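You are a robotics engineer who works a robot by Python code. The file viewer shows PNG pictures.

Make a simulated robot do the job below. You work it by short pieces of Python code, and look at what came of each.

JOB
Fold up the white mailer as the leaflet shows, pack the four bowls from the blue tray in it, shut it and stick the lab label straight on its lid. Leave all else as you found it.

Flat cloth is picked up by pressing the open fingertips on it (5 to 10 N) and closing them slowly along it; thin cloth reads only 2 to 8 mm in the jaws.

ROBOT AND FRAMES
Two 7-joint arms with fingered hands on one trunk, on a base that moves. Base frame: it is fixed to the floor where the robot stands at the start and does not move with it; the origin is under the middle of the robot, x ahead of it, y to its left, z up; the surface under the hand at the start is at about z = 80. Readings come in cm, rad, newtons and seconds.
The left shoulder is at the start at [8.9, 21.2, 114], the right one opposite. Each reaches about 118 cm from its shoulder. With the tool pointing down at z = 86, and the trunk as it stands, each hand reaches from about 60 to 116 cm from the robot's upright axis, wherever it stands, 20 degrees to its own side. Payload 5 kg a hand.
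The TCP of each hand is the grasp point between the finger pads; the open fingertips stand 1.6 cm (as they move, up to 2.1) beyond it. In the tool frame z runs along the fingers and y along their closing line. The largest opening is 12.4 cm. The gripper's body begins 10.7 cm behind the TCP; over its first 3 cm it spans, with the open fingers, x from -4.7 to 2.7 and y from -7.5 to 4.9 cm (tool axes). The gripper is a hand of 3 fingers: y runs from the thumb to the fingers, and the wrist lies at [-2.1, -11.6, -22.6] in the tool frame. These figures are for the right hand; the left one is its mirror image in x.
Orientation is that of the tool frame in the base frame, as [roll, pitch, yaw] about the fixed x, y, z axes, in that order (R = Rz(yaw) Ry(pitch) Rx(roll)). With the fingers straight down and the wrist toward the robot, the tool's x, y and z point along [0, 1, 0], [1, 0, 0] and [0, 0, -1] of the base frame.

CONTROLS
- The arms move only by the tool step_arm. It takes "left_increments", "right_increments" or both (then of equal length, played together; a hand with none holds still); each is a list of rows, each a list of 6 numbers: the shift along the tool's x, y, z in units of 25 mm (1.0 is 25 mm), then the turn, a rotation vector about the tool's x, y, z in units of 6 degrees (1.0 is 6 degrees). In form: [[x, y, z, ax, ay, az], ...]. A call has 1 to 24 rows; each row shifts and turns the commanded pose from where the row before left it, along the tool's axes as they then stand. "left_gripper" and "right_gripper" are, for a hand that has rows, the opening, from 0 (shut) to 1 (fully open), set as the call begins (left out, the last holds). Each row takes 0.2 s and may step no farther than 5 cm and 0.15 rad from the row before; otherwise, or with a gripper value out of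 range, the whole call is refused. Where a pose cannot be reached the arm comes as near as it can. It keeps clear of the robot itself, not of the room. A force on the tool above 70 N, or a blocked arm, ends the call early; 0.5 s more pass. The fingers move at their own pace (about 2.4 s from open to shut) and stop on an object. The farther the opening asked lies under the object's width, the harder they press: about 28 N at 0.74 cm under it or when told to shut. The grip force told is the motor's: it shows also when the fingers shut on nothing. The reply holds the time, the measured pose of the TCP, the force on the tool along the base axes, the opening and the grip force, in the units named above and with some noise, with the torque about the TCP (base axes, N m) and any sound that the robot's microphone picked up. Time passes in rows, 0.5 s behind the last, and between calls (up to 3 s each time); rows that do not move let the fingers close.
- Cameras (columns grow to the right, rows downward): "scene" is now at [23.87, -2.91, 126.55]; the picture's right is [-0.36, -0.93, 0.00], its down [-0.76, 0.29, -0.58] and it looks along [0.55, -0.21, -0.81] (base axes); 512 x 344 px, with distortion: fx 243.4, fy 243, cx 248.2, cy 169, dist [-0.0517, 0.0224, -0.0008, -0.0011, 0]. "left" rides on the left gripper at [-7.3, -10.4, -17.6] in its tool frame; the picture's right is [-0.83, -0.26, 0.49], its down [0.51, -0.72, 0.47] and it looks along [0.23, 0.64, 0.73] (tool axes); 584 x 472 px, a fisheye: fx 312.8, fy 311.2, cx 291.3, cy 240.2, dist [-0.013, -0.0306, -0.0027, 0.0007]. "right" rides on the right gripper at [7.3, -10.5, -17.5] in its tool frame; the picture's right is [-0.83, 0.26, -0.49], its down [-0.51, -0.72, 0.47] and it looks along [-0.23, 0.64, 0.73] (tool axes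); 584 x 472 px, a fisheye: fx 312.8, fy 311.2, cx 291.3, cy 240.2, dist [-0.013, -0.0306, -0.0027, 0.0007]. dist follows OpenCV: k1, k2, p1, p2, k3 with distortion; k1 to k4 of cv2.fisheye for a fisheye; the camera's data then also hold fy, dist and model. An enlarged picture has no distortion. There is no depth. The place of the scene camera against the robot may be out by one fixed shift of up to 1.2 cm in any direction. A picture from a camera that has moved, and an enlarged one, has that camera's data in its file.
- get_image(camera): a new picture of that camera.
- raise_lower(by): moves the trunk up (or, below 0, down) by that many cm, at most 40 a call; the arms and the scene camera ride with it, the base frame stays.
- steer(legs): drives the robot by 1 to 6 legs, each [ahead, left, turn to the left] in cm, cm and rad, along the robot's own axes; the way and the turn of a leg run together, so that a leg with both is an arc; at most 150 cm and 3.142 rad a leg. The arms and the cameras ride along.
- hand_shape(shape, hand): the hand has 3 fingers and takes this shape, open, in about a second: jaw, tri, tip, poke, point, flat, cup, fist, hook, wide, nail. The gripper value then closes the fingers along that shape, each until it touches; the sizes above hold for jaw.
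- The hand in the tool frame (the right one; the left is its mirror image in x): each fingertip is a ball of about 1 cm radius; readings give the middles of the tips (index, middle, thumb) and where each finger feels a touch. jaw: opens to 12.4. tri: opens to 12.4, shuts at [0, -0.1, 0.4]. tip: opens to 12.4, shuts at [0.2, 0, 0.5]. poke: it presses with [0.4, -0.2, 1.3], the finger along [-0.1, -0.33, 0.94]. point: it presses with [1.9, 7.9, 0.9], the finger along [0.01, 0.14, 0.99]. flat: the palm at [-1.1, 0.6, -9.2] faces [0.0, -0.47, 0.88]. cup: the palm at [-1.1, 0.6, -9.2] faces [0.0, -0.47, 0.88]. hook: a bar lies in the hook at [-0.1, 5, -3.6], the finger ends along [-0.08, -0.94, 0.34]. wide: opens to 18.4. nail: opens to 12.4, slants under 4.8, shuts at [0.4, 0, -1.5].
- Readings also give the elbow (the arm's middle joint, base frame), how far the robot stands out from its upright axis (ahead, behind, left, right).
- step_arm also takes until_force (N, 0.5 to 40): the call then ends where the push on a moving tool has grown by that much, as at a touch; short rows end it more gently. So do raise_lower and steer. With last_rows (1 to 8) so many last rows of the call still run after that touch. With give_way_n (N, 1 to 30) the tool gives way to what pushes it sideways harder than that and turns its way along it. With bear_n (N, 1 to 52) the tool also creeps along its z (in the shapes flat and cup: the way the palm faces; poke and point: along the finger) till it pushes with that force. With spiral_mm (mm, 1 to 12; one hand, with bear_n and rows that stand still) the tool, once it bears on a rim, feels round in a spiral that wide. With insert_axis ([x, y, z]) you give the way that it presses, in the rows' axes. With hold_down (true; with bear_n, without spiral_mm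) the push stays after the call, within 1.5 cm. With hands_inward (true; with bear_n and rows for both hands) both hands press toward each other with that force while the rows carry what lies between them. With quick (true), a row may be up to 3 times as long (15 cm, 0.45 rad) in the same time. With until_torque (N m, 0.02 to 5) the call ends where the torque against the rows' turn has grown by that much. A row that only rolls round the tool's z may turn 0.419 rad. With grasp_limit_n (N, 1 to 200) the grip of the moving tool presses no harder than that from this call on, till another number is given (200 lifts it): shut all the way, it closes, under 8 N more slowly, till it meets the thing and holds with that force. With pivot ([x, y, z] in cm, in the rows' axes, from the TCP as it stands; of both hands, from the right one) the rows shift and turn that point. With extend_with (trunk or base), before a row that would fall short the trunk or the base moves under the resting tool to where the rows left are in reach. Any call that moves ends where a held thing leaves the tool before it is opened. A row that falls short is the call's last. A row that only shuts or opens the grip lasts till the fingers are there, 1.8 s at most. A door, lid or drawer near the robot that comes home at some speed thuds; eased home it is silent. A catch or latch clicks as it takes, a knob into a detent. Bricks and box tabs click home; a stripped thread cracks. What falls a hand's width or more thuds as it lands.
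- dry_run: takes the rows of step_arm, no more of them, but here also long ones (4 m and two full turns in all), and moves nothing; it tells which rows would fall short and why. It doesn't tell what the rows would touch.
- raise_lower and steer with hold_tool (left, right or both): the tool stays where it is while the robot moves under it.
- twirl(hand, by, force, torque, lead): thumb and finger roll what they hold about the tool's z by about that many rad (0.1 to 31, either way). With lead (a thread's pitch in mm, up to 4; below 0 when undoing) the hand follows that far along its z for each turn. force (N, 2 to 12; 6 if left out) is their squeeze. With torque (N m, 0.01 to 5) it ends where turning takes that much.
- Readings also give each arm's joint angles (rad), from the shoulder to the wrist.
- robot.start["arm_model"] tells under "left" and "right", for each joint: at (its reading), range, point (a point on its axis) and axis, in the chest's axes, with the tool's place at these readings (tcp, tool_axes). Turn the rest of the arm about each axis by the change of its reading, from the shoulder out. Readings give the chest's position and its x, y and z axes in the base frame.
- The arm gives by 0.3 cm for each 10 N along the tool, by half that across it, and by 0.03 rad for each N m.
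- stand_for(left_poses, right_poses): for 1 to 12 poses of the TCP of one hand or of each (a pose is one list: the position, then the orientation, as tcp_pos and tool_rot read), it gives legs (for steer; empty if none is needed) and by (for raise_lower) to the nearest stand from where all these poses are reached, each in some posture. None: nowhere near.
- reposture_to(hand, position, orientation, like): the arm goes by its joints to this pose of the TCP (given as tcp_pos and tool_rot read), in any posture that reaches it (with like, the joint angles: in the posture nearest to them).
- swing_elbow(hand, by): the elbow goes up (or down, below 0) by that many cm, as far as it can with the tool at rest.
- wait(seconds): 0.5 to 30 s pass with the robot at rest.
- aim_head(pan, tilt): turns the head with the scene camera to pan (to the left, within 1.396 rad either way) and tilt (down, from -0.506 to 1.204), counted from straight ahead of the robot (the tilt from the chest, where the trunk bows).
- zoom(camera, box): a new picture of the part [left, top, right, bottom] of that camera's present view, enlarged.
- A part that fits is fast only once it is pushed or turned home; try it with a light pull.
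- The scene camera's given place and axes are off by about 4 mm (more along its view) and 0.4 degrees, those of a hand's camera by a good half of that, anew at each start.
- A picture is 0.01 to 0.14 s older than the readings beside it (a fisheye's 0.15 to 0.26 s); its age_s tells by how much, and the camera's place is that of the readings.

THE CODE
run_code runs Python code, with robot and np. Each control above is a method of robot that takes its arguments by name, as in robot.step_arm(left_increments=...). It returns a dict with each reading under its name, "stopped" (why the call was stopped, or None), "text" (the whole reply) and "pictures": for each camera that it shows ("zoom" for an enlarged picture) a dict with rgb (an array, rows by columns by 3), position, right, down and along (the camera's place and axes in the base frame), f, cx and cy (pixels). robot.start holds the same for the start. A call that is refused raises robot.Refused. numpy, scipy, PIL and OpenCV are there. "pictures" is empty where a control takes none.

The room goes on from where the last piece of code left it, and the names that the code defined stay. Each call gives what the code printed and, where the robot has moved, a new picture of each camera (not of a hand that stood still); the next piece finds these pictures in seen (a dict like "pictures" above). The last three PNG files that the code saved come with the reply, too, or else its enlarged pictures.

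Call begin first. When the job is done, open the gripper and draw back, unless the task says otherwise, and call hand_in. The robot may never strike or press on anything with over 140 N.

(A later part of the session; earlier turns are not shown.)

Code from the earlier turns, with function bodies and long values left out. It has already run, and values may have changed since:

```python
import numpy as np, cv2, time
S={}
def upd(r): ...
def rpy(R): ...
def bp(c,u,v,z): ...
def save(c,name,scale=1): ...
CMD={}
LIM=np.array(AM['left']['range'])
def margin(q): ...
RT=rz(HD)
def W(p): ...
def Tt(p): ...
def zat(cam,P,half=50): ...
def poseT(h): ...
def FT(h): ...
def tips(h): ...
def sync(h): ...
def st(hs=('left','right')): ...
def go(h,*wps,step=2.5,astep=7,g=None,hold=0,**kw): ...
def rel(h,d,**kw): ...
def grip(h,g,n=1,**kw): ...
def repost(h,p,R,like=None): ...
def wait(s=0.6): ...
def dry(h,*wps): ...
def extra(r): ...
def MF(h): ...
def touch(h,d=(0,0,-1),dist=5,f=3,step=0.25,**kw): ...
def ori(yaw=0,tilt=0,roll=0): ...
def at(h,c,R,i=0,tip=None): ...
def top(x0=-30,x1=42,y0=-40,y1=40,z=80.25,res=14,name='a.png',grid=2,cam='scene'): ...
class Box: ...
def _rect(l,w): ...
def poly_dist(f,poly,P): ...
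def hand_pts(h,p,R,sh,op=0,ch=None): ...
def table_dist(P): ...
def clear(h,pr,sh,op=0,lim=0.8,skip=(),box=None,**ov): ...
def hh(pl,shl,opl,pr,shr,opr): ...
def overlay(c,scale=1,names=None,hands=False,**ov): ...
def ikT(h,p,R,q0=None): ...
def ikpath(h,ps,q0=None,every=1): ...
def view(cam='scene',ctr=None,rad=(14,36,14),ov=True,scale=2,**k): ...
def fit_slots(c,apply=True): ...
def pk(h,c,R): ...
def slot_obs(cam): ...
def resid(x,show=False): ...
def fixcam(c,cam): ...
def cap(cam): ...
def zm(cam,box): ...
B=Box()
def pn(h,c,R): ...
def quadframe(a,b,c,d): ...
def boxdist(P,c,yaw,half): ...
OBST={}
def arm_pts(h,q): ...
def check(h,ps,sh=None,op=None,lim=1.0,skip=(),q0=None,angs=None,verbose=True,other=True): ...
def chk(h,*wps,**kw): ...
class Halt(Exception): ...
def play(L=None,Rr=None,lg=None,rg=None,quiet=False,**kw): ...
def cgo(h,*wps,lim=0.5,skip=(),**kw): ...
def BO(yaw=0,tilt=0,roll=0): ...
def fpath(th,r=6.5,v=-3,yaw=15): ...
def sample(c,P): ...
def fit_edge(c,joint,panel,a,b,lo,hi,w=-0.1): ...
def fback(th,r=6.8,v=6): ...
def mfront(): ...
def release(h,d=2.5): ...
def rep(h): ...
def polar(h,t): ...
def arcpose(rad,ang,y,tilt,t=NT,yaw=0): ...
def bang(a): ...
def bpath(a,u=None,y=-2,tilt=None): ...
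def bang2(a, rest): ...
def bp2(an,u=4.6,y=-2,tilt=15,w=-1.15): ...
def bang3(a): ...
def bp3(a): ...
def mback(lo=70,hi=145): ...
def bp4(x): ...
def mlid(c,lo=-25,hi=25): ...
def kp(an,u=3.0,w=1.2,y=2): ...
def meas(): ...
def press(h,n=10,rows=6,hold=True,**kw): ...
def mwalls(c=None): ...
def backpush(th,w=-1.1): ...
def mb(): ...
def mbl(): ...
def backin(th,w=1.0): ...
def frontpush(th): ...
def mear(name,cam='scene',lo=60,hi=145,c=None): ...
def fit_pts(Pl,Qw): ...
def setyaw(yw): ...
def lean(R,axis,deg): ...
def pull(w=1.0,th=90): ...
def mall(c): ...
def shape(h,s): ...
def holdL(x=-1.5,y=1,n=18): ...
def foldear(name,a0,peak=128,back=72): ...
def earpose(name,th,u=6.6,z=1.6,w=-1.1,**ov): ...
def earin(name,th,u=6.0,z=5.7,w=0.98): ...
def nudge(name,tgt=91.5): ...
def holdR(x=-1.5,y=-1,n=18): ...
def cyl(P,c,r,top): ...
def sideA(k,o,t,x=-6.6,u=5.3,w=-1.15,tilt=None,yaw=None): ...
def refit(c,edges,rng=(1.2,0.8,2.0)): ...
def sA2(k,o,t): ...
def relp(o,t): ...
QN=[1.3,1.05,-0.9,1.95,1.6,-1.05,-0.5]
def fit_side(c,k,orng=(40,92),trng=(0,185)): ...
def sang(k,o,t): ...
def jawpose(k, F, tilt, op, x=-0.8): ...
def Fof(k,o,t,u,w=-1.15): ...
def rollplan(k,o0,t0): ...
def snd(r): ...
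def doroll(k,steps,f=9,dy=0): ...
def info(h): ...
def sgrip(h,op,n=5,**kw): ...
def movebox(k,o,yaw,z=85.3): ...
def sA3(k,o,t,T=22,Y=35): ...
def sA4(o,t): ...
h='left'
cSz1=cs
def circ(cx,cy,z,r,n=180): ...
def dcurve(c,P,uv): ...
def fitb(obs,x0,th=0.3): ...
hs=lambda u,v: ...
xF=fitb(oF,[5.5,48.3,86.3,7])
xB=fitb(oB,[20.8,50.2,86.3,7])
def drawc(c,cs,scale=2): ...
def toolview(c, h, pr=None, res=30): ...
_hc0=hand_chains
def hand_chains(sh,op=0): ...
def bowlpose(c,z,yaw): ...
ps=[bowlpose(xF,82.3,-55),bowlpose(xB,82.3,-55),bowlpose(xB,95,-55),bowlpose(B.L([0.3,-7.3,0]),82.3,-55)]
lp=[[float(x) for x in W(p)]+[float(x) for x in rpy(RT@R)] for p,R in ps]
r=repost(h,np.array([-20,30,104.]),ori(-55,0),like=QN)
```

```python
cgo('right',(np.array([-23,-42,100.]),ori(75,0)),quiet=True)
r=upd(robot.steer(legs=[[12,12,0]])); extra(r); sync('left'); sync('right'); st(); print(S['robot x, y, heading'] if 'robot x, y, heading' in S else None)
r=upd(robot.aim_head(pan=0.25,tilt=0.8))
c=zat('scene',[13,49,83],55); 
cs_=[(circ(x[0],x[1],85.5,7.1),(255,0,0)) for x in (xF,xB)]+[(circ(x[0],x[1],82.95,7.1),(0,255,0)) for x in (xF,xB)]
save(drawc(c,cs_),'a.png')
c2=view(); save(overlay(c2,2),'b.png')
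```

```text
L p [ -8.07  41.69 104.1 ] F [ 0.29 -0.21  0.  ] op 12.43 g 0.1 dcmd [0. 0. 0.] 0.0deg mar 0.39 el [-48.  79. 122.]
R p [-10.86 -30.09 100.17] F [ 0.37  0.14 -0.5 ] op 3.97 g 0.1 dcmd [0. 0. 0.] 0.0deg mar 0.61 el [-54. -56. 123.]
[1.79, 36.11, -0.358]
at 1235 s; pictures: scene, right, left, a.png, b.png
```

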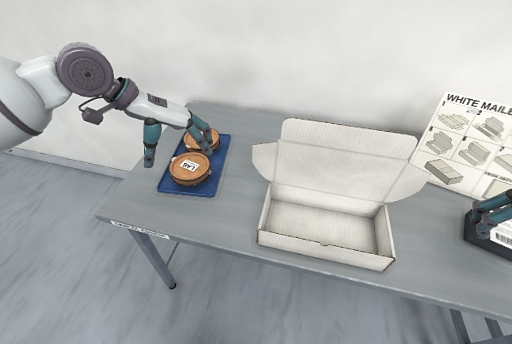

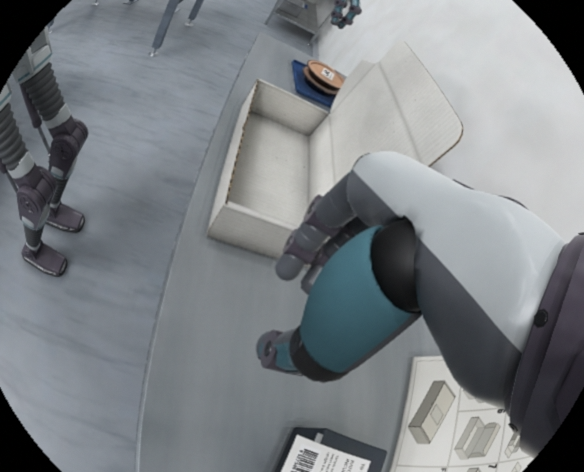

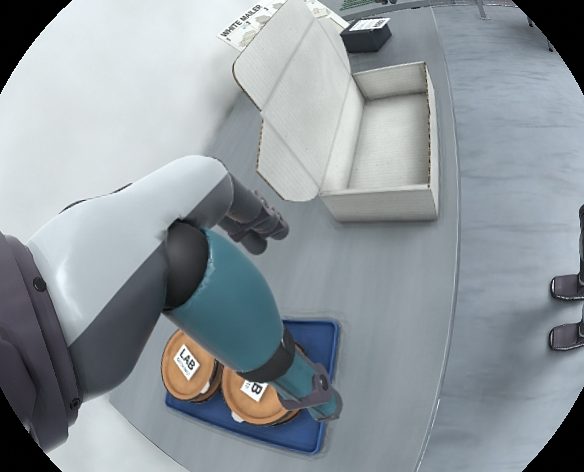

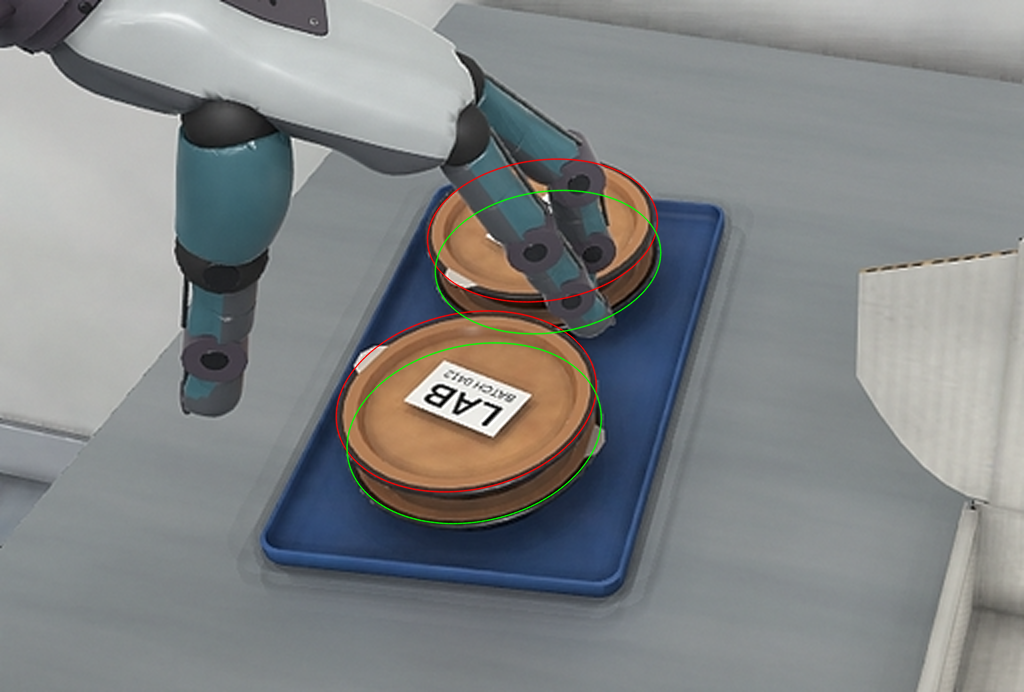

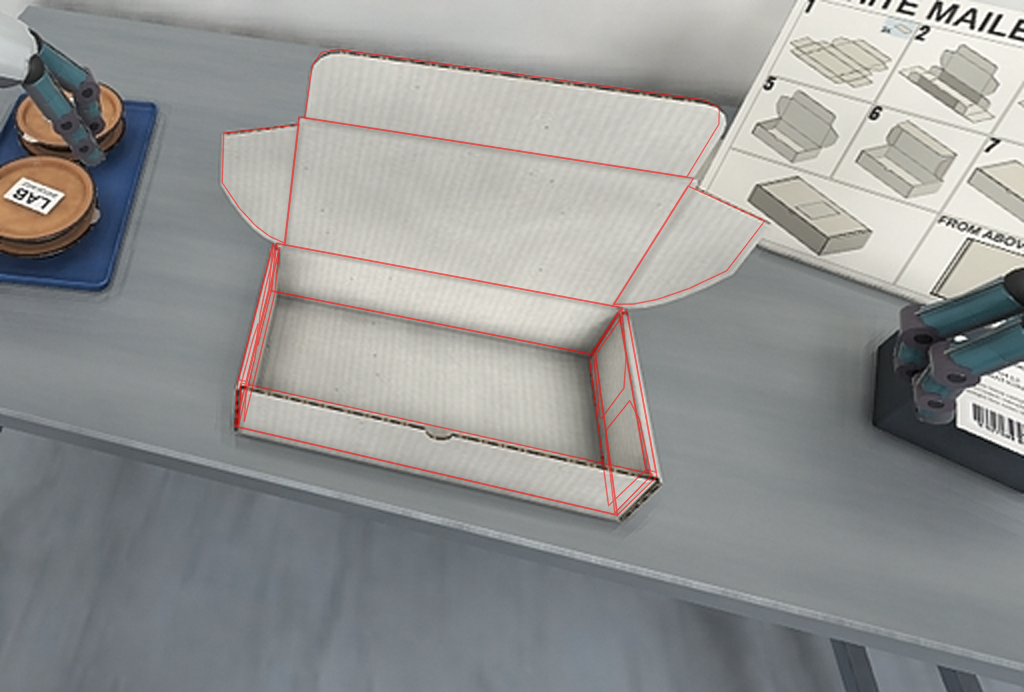

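```python
B.o[1]=3.25
xF=np.array([6.25,48.85,85.5,7.08]); xB=np.array([21.3,50.4,85.5,7.08])
h='left'
grip(h,0.92,n=3,quiet=True)
p=bowlpose(xF,84.85,-55)
go(h,(p[0]+[0,0,9],p[1]),(p[0]+[0,0,3],p[1]),quiet=True)
r=go(h,p,step=0.8,until_force=4,quiet=True); print(r['stopped']); st(h)
print(tips(h), np.linalg.norm(tips(h)[:,:2]-xF[:2],axis=1))
c=zat('scene',[xF[0],xF[1],85],40); save(drawc(c,cs_),'a.png')
```

```text
None
L p [ 6.12 48.98 84.75] F [-0.58 -0.75 -0.3 ] op 16.87 g 0.1 dcmd [-0.04 -0.25  0.1 ] 0.3deg mar 0.95 el [-41.  74. 112.]
[[10.76 40.74 85.99]
 [12.82 42.22 85.84]
 [ 0.54 56.84 85.99]] [9.28 9.33 9.82]
at 1242 s; pictures: scene, left, a.png
```

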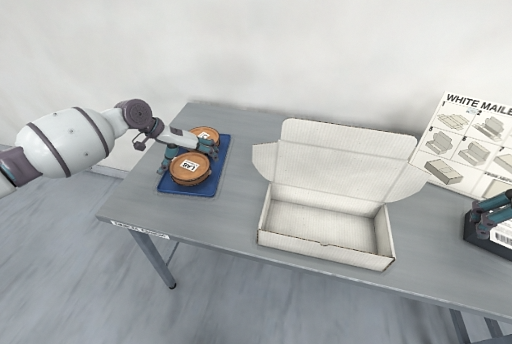

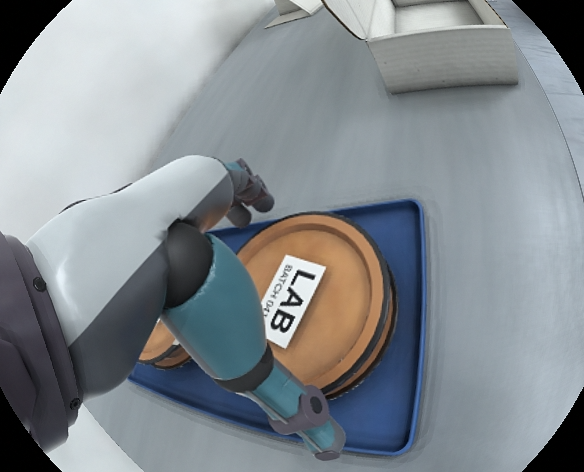

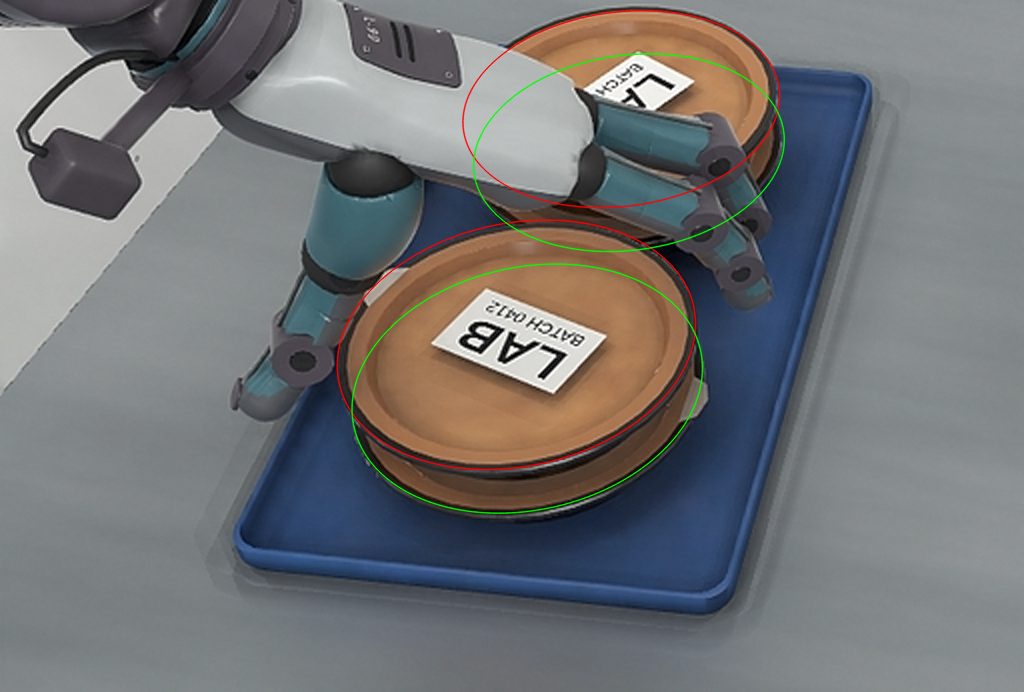

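```python
cl=cap('left'); save(drawc(cl,[(circ(*xF),(255,0,0)),(circ(xF[0],xF[1],82.95,7.08),(0,255,0))]),'a.png')
r=grip(h,15.2/18.4,n=3,quiet=True); print(S[h+'_opening'],S.get(h+'_touch'))
r=grip(h,13.0/18.4,n=8,quiet=True,grasp_limit_n=10); snd(r)
print(S[h+'_opening'],S[h+'_grasp_force'],S.get(h+'_touch'),MF(h)); print(tips(h))
pp,RR=poseT(h); print([ (pp+RR@np.array(t)).round(2) for t in S[h+'_touch'] if t])
```

```text
15.15 None
13.84 9.7 [[-0.71, 7.13, -0.7], [1.48, 6.92, -0.41], [0.12, -6.95, -0.74]] [-0.3  -0.09  0.86]
[[ 9.89 41.82 84.84]
 [11.78 43.56 84.68]
 [ 1.64 55.11 85.05]]
[array([ 9.65, 42.58, 85.53]), array([11.31, 44.01, 85.23]), array([ 2.2 , 54.56, 85.53])]
at 1246 s; pictures: scene, left, a.png
```

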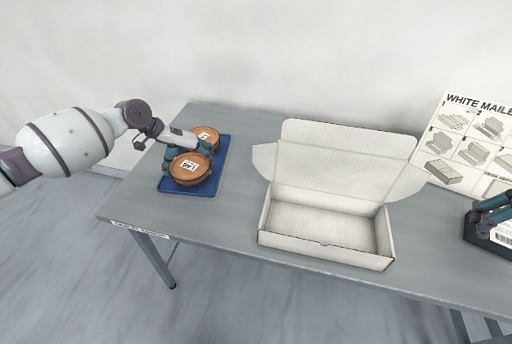

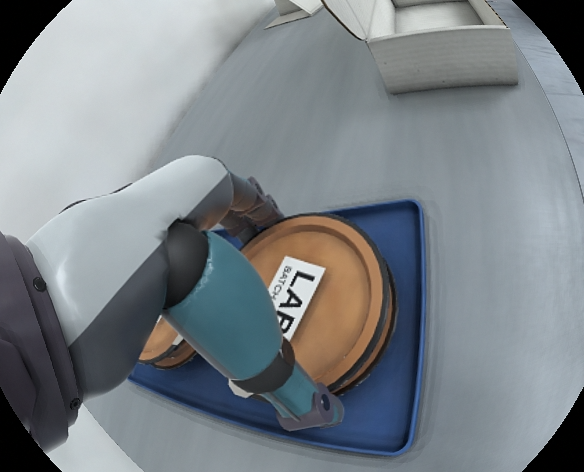

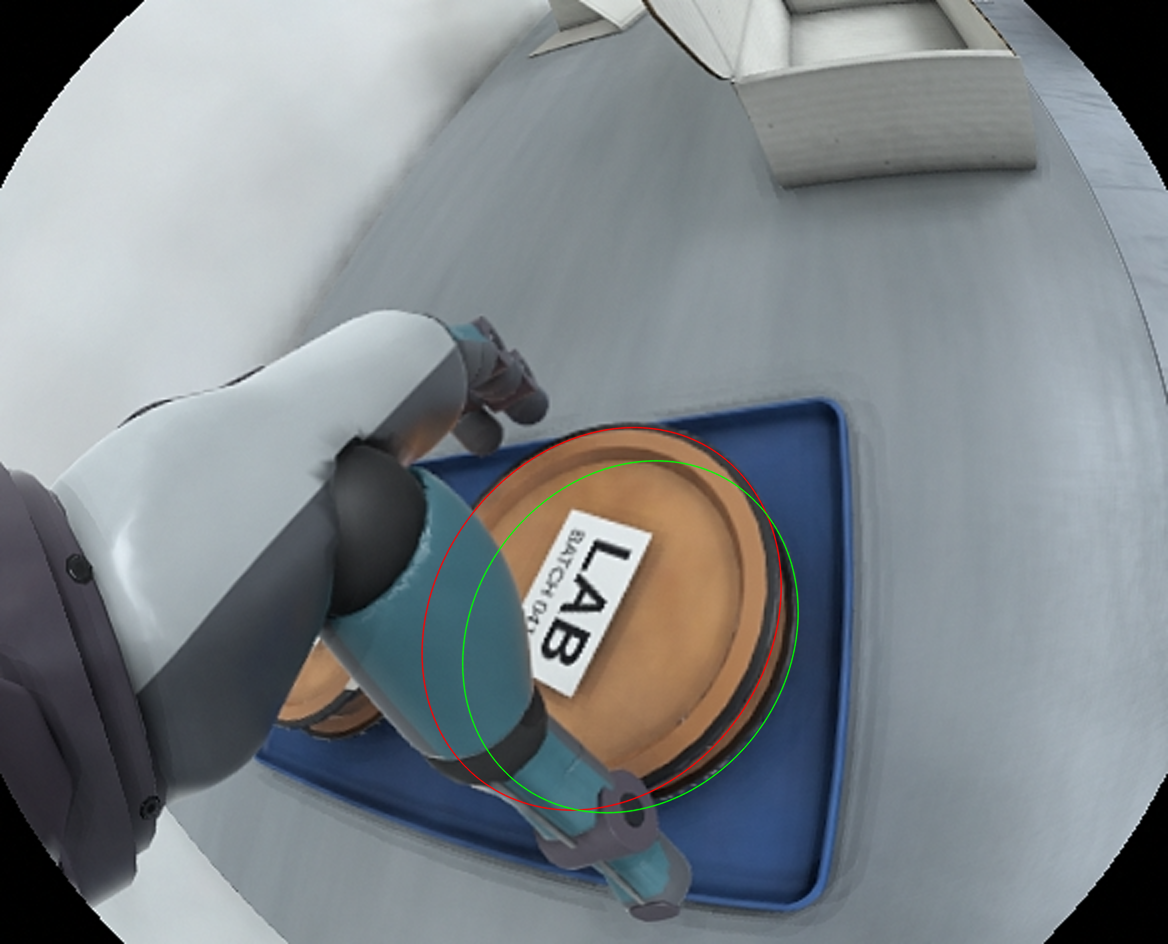

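```python
r=rel(h,[0,0,2.0],step=0.4,hold=4,quiet=True); snd(r); print(r['stopped'])
print(S[h+'_opening'],S[h+'_grasp_force'],S.get(h+'_touch'),MF(h))
def held(h='left'):
    p,R=poseT(h); return circ(0,0,0,7.08)@R.T+p+R@np.array([0.2,0,-0.7])
save(drawc(cap('left'),[(held(),(255,0,0))]),'a.png')
save(drawc(zat('scene',[xF[0],xF[1],86],40),[(held(),(255,0,0))]),'b.png')
```

```text
None
13.81 10.0 [[-0.77, 7.07, -0.65], [1.57, 6.87, -0.41], [0.03, -6.91, -0.58]] [-0.03 -0.2  -1.97]
at 1248 s; pictures: scene, left, a.png, b.png
```

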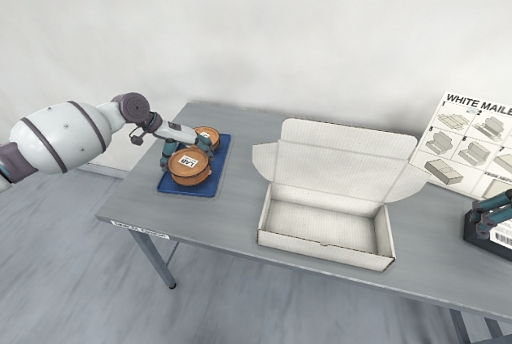

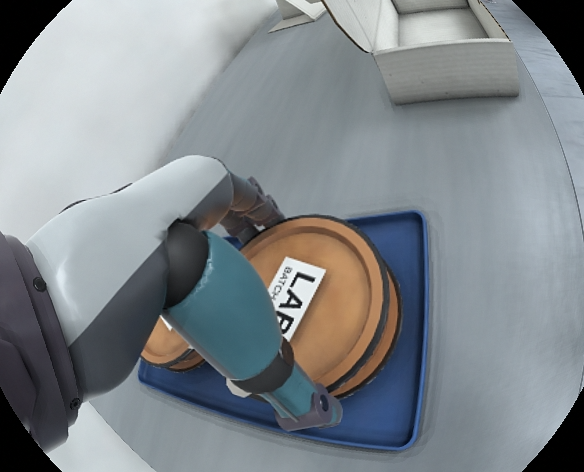

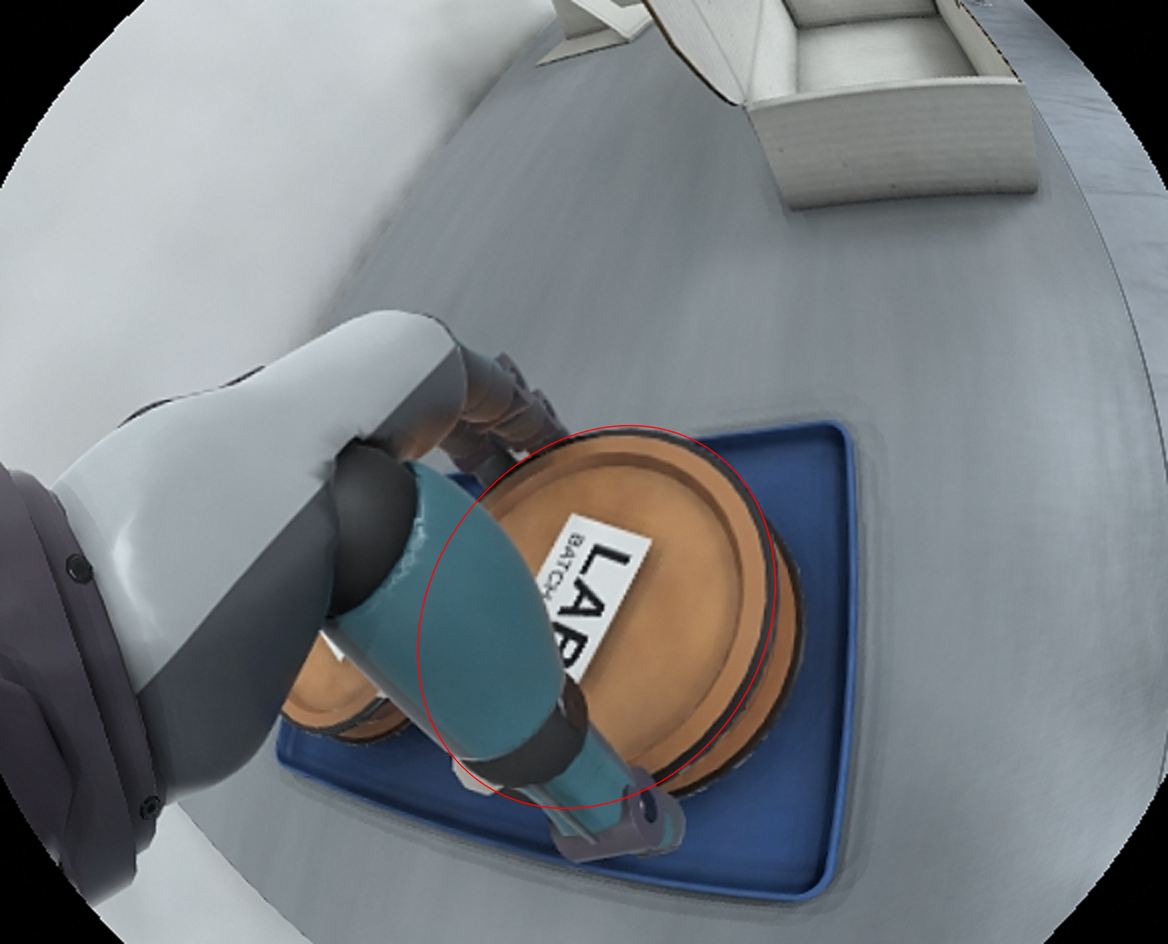

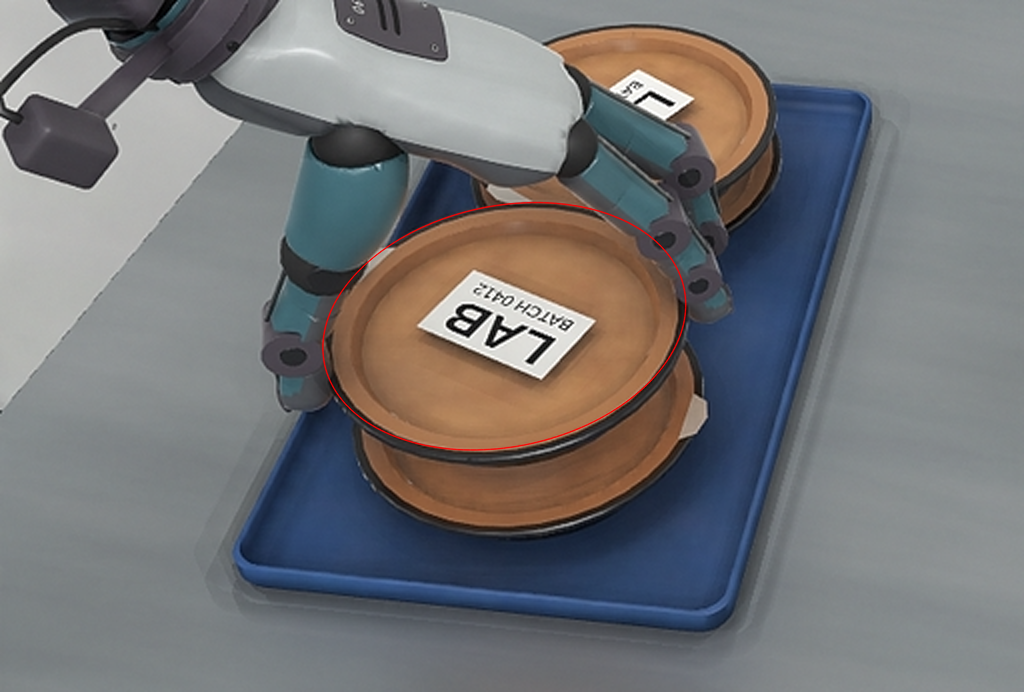

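```python
for k_ in ('bowlF','bowlB','tray'): OBST.pop(k_,None)
def bowlpose(c,z,yaw):
    R=ori(yaw,0); return (np.array([c[0],c[1],z])-R@np.array([0.1,0,0]),R)
def carry(tgt,yaw=-55,zc=92.0):
    p=CMD[h][0]
    wps=[(np.array([p[0],p[1],zc]),None),bowlpose(B.L([-1.5,36,0]),zc,yaw),bowlpose(B.L([-1.5,tgt[1],0]),zc,yaw),bowlpose(B.L([tgt[0],tgt[1],0]),zc-1,yaw)]
    q,w=chk(h,*wps,lim=0.6,verbose=False); print(w)
    if w: raise Halt('clear')
    r=go(h,wps[0],step=1.0,quiet=True)
    if not r['stopped']: r=go(h,*wps[1:],step=1.5,astep=3,hold=3,quiet=True)
    snd(r); print(r['stopped'],S[h+'_opening'],S[h+'_grasp_force'],S.get(h+'_touch'),MF(h))
carry((0.2,-7.3))
def look(extra_=[]):
    cs=[(held(),(0,255,255))]+extra_
    c=view(rad=(12,22,10)); o=overlay(c,1); c['rgb']=o; save(drawc(c,cs),'a.png')
    c=cap('left'); c['rgb']=overlay(c,1); save(drawc(c,cs),'b.png')
look()
print(chk(h,bowlpose(B.L([0.2,-7.3,0]),82.2,-55),lim=1.0))
```

```text
{}
None 13.83 10.6 [[-0.74, 7.09, -0.54], [1.47, 6.96, -0.37], [0.04, -7.02, -0.63]] [ 0.17  0.18 -2.45]
left n 4 minmargin 0.63 q [ 1.2   0.37 -1.2   1.82  0.7  -1.14  0.32] {'index-spineR': (1.0, 1, '13/16'), 'index-innR': (0.9, 3, '13/16'), 'index-base': (0.9, 3, '16/16'), 'middle-base': (0.9, 3, '16/16')}
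(array([ 1.2 ,  0.37, -1.2 ,  1.82,  0.7 , -1.14,  0.32]), {'index-spineR': (1.0, 1, '13/16'), 'index-innR': (0.9, 3, '13/16'), 'index-base': (0.9, 3, '16/16'), 'middle-base': (0.9, 3, '16/16')})
at 1260 s; pictures: scene, left, a.png, b.png
```

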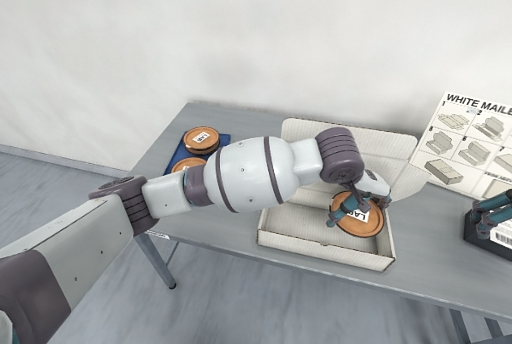

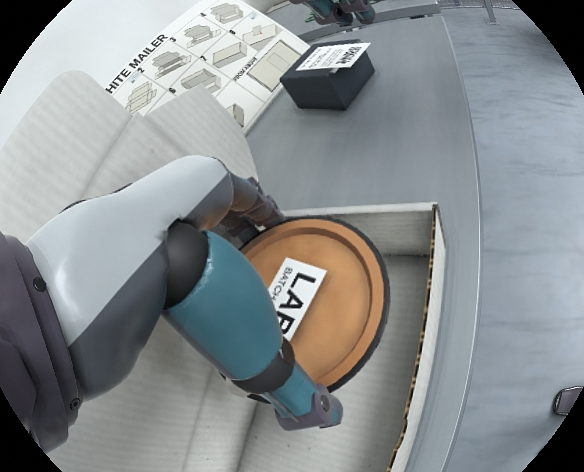

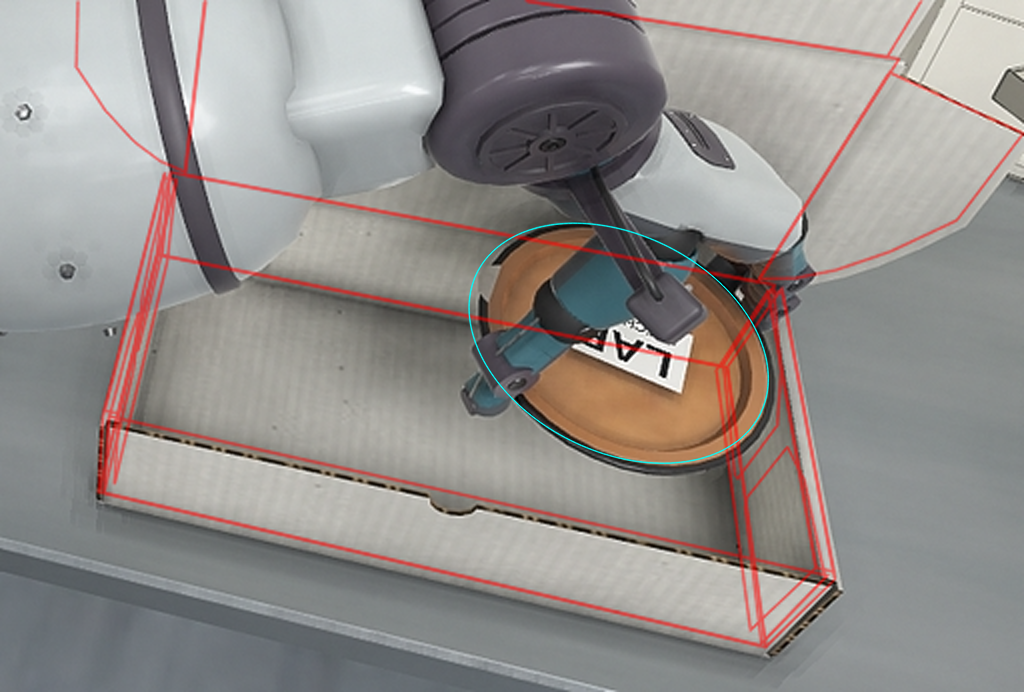

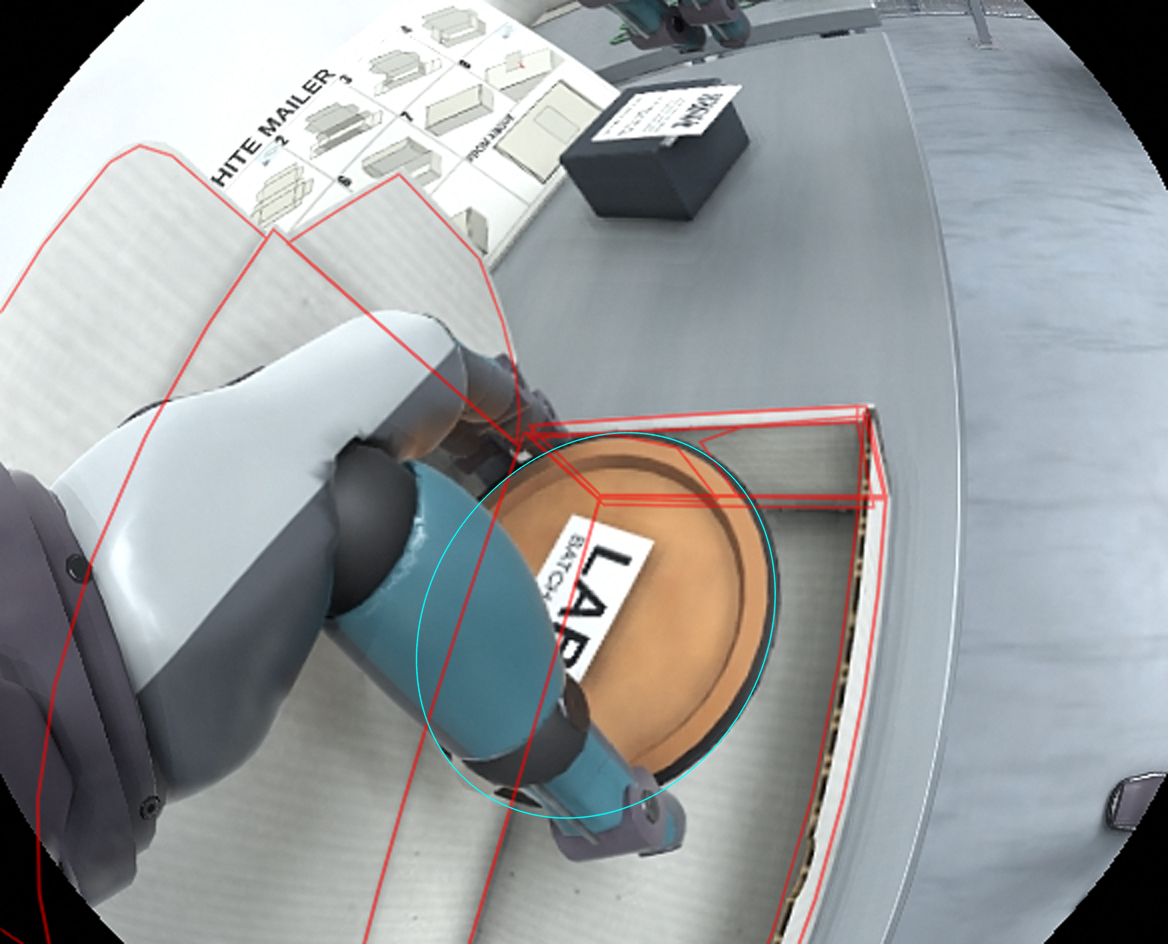

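```python
def setdown(tgt,zexp,yaw=-55):
    r=go(h,bowlpose(B.L([tgt[0],tgt[1],0]),zexp+1.0,yaw),step=0.6,until_force=3.5,quiet=True); snd(r)
    if r['stopped']: st(h); raise Halt('early touch')
    for i in range(10):
        z=zexp+0.45-0.15*i
        r=go(h,bowlpose(B.L([tgt[0],tgt[1],0]),z,yaw),step=0.3,hold=2,quiet=True); snd(r)
        F=MF(h); print('%.2f'%z,F,S[h+'_opening'])
        if F[2]>-0.6 or r['stopped']: break
    return z
z=setdown((0.2,-7.3),82.25)
look()
```

```text
82.70 [-0.3   0.15 -2.01] 13.87
82.55 [-0.02  0.36 -1.64] 13.88
82.40 [ 0.12  0.32 -1.64] 13.88
82.25 [0.22 0.56 0.94] 13.88
at 1266 s; pictures: scene, left, a.png, b.png
```

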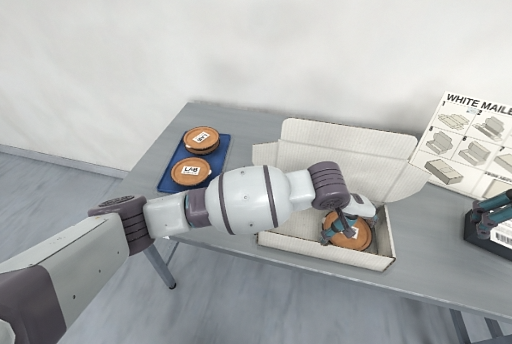

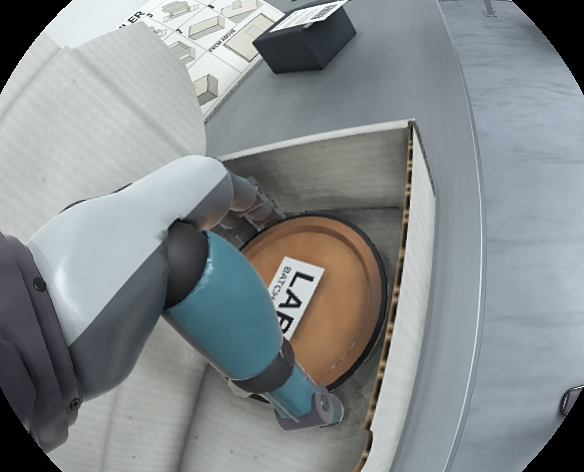

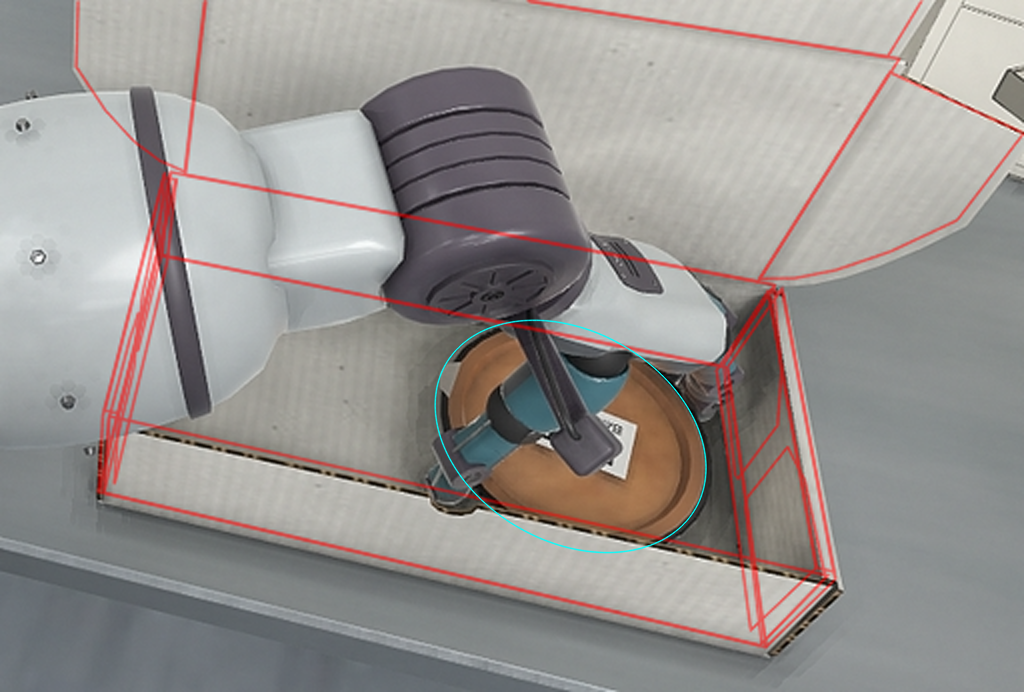

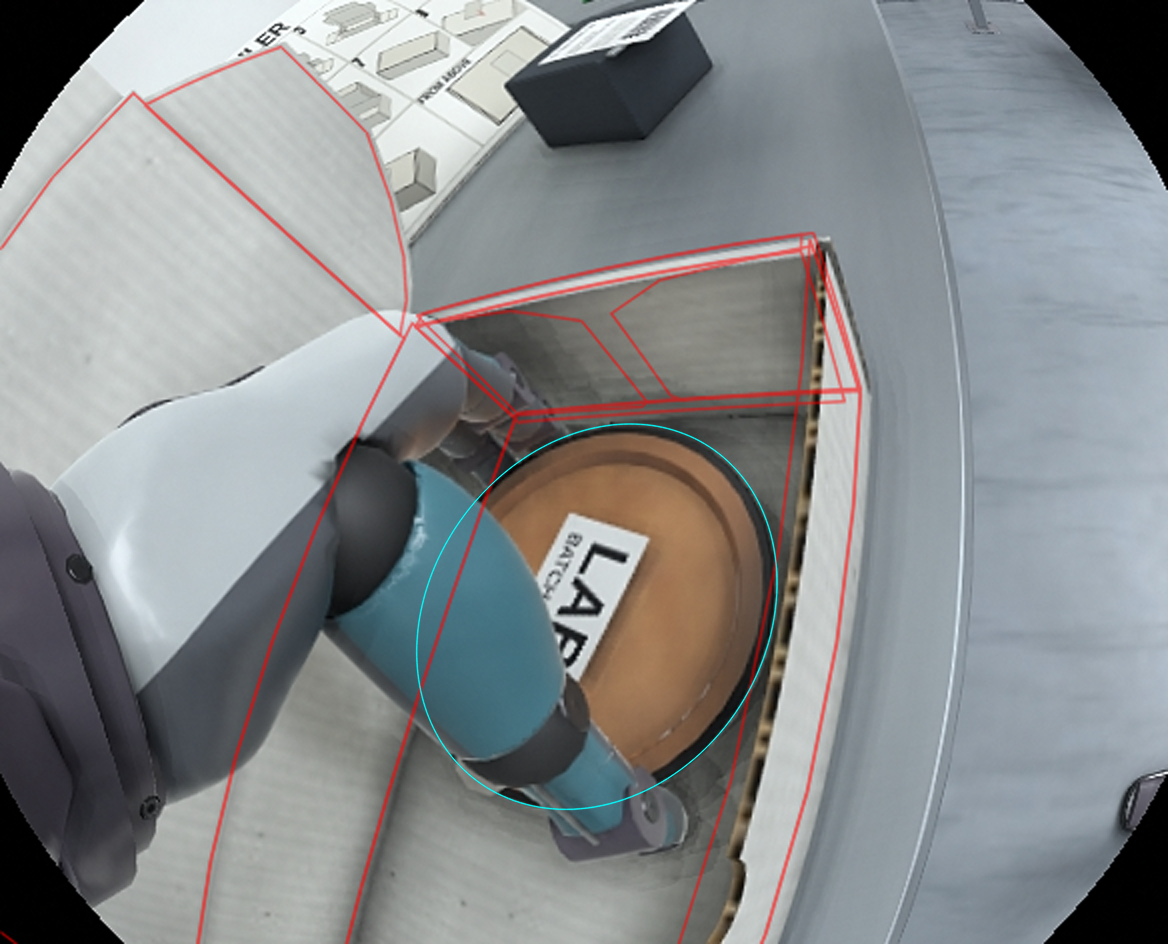

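```python
def letgo(op=14.9):
    try: r=grip(h,op/18.4,n=4,quiet=True); snd(r)
    except Halt as e: print(e)
    print('open',S[h+'_opening'],S.get(h+'_touch'),MF(h))
    r=rel(h,[0,0,2.5],step=0.6,quiet=True,until_force=4); snd(r); print(r['stopped'],S.get(h+'_touch'))
    p=CMD[h][0]; r=go(h,(np.array([p[0]-0.4,p[1],91.5]),None),step=1.5,quiet=True); snd(r)
def fetch(x,z,yaw=-55,far=False):
    p=bowlpose(x,z,yaw); c=B.loc(CMD[h][0])
    wps=[bowlpose(B.L([-2.5,c[1],0]),94,-55),bowlpose(B.L([-2.5,36,0]),94,yaw),(np.array([p[0][0],p[0][1],93]),p[1])]
    cgo(h,*wps,lim=0.5,step=2.5,quiet=True)
    grip(h,0.9,n=3,quiet=True)
    go(h,(p[0]+[0,0,2.5],p[1]),quiet=True,hold=1)
    return p
letgo()
p=fetch(xF,82.25)
cl=cap('left'); save(drawc(cl,[(circ(xF[0],xF[1],82.95,7.08),(0,255,0))]),'a.png')
c=view(rad=(12,22,10)); c['rgb']=overlay(c,1); cR=B.L([0.2,-7.3,0]); save(drawc(c,[(circ(cR[0],cR[1],82.85,7.08),(0,255,0))]),'b.png')
```

```text
open 14.91 None [ 0.26 -0.12  0.67]
None None
at 1279 s; pictures: scene, left, a.png, b.png
```

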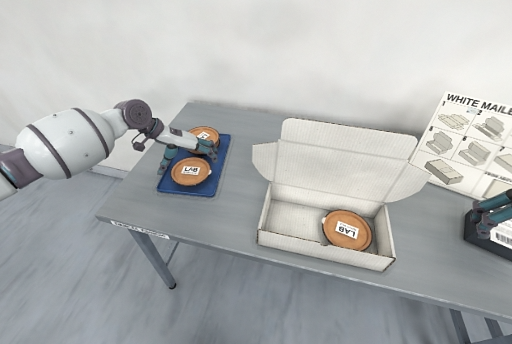

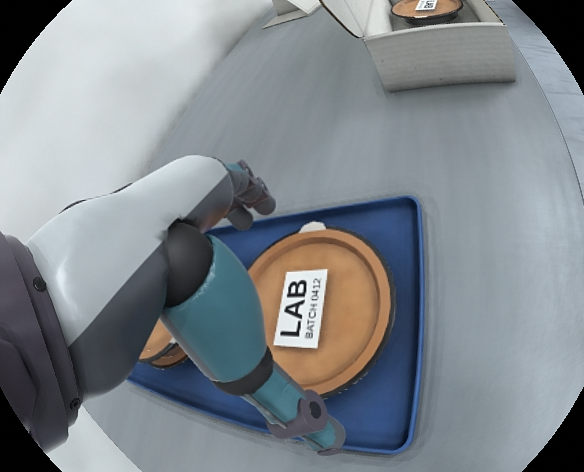

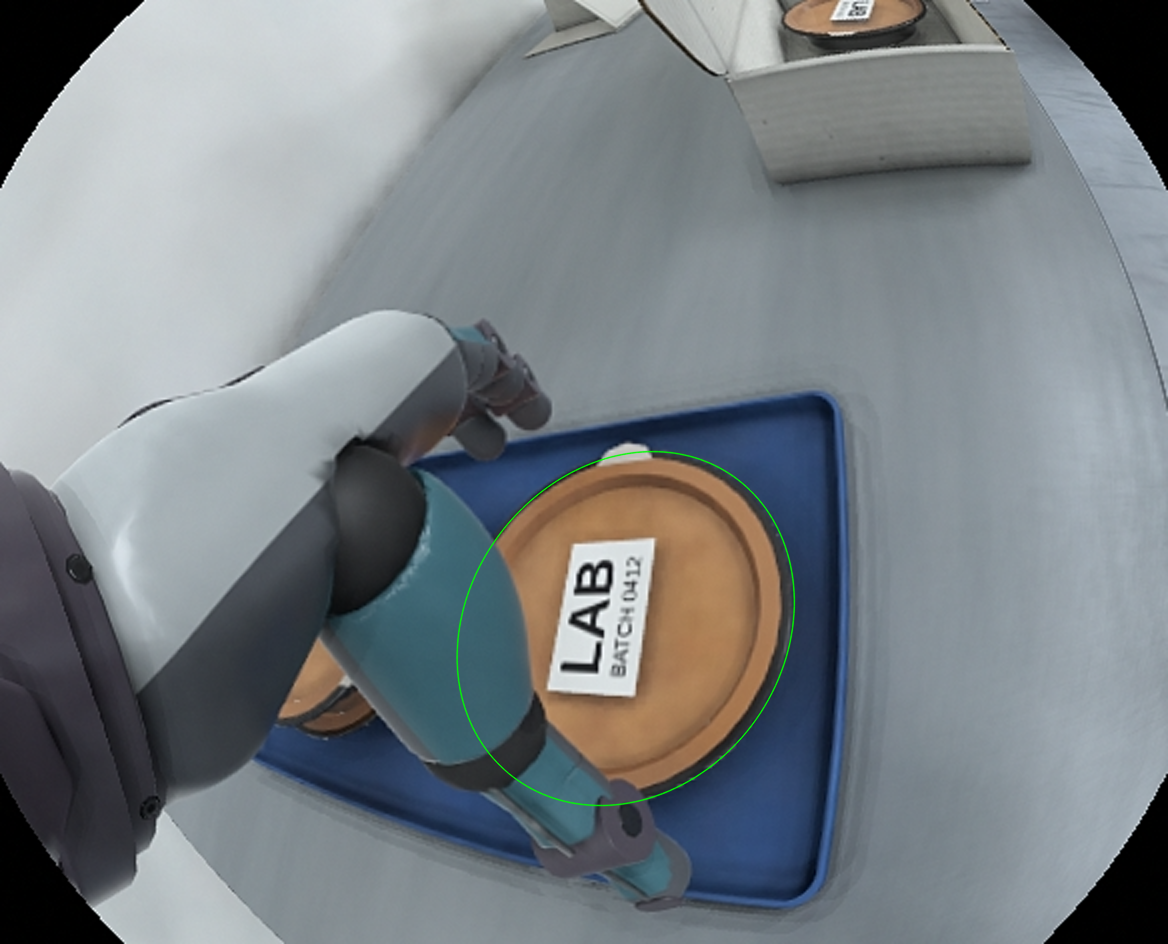

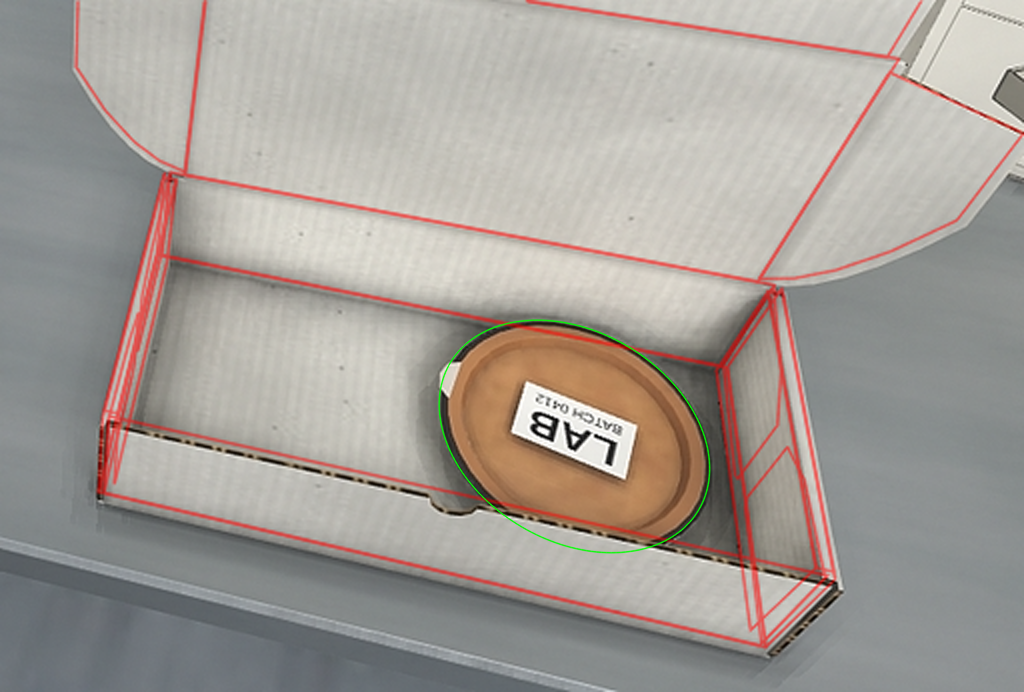

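```python
def take(p):
    r=go(h,p,step=0.6,until_force=3.5,quiet=True); 
    if r['stopped']: st(h); raise Halt('touch')
    r=grip(h,15.2/18.4,n=3,quiet=True); print(S[h+'_opening'],S.get(h+'_touch'),MF(h))
    r=grip(h,13.0/18.4,n=8,quiet=True,grasp_limit_n=11); snd(r)
    print(S[h+'_opening'],S[h+'_grasp_force'],S.get(h+'_touch'),MF(h))
    T_=S.get(h+'_touch')
    if not T_ or any(t is None for t in T_): raise Halt('grip')
    r=rel(h,[0,0,2.0],step=0.4,hold=4,quiet=True); snd(r); print(r['stopped'])
    print(S[h+'_opening'],S[h+'_grasp_force'],S.get(h+'_touch'),MF(h))
    save(drawc(cap('left'),[(held(),(255,0,0))]),'b.png')
take(p)
```

```text
15.1 None [0.2  0.2  0.09]
14.22 11.0 [[-0.74, 7.25, -0.8], [1.45, 7.03, -0.49], [-0.03, -6.82, -0.62]] [-0.64  0.39  0.88]
None
14.08 10.7 [[-0.82, 7.18, -0.62], [1.42, 6.96, -0.41], [-0.05, -6.85, -0.45]] [ 0.11  0.19 -2.43]
at 1286 s; pictures: scene, left, b.png
```

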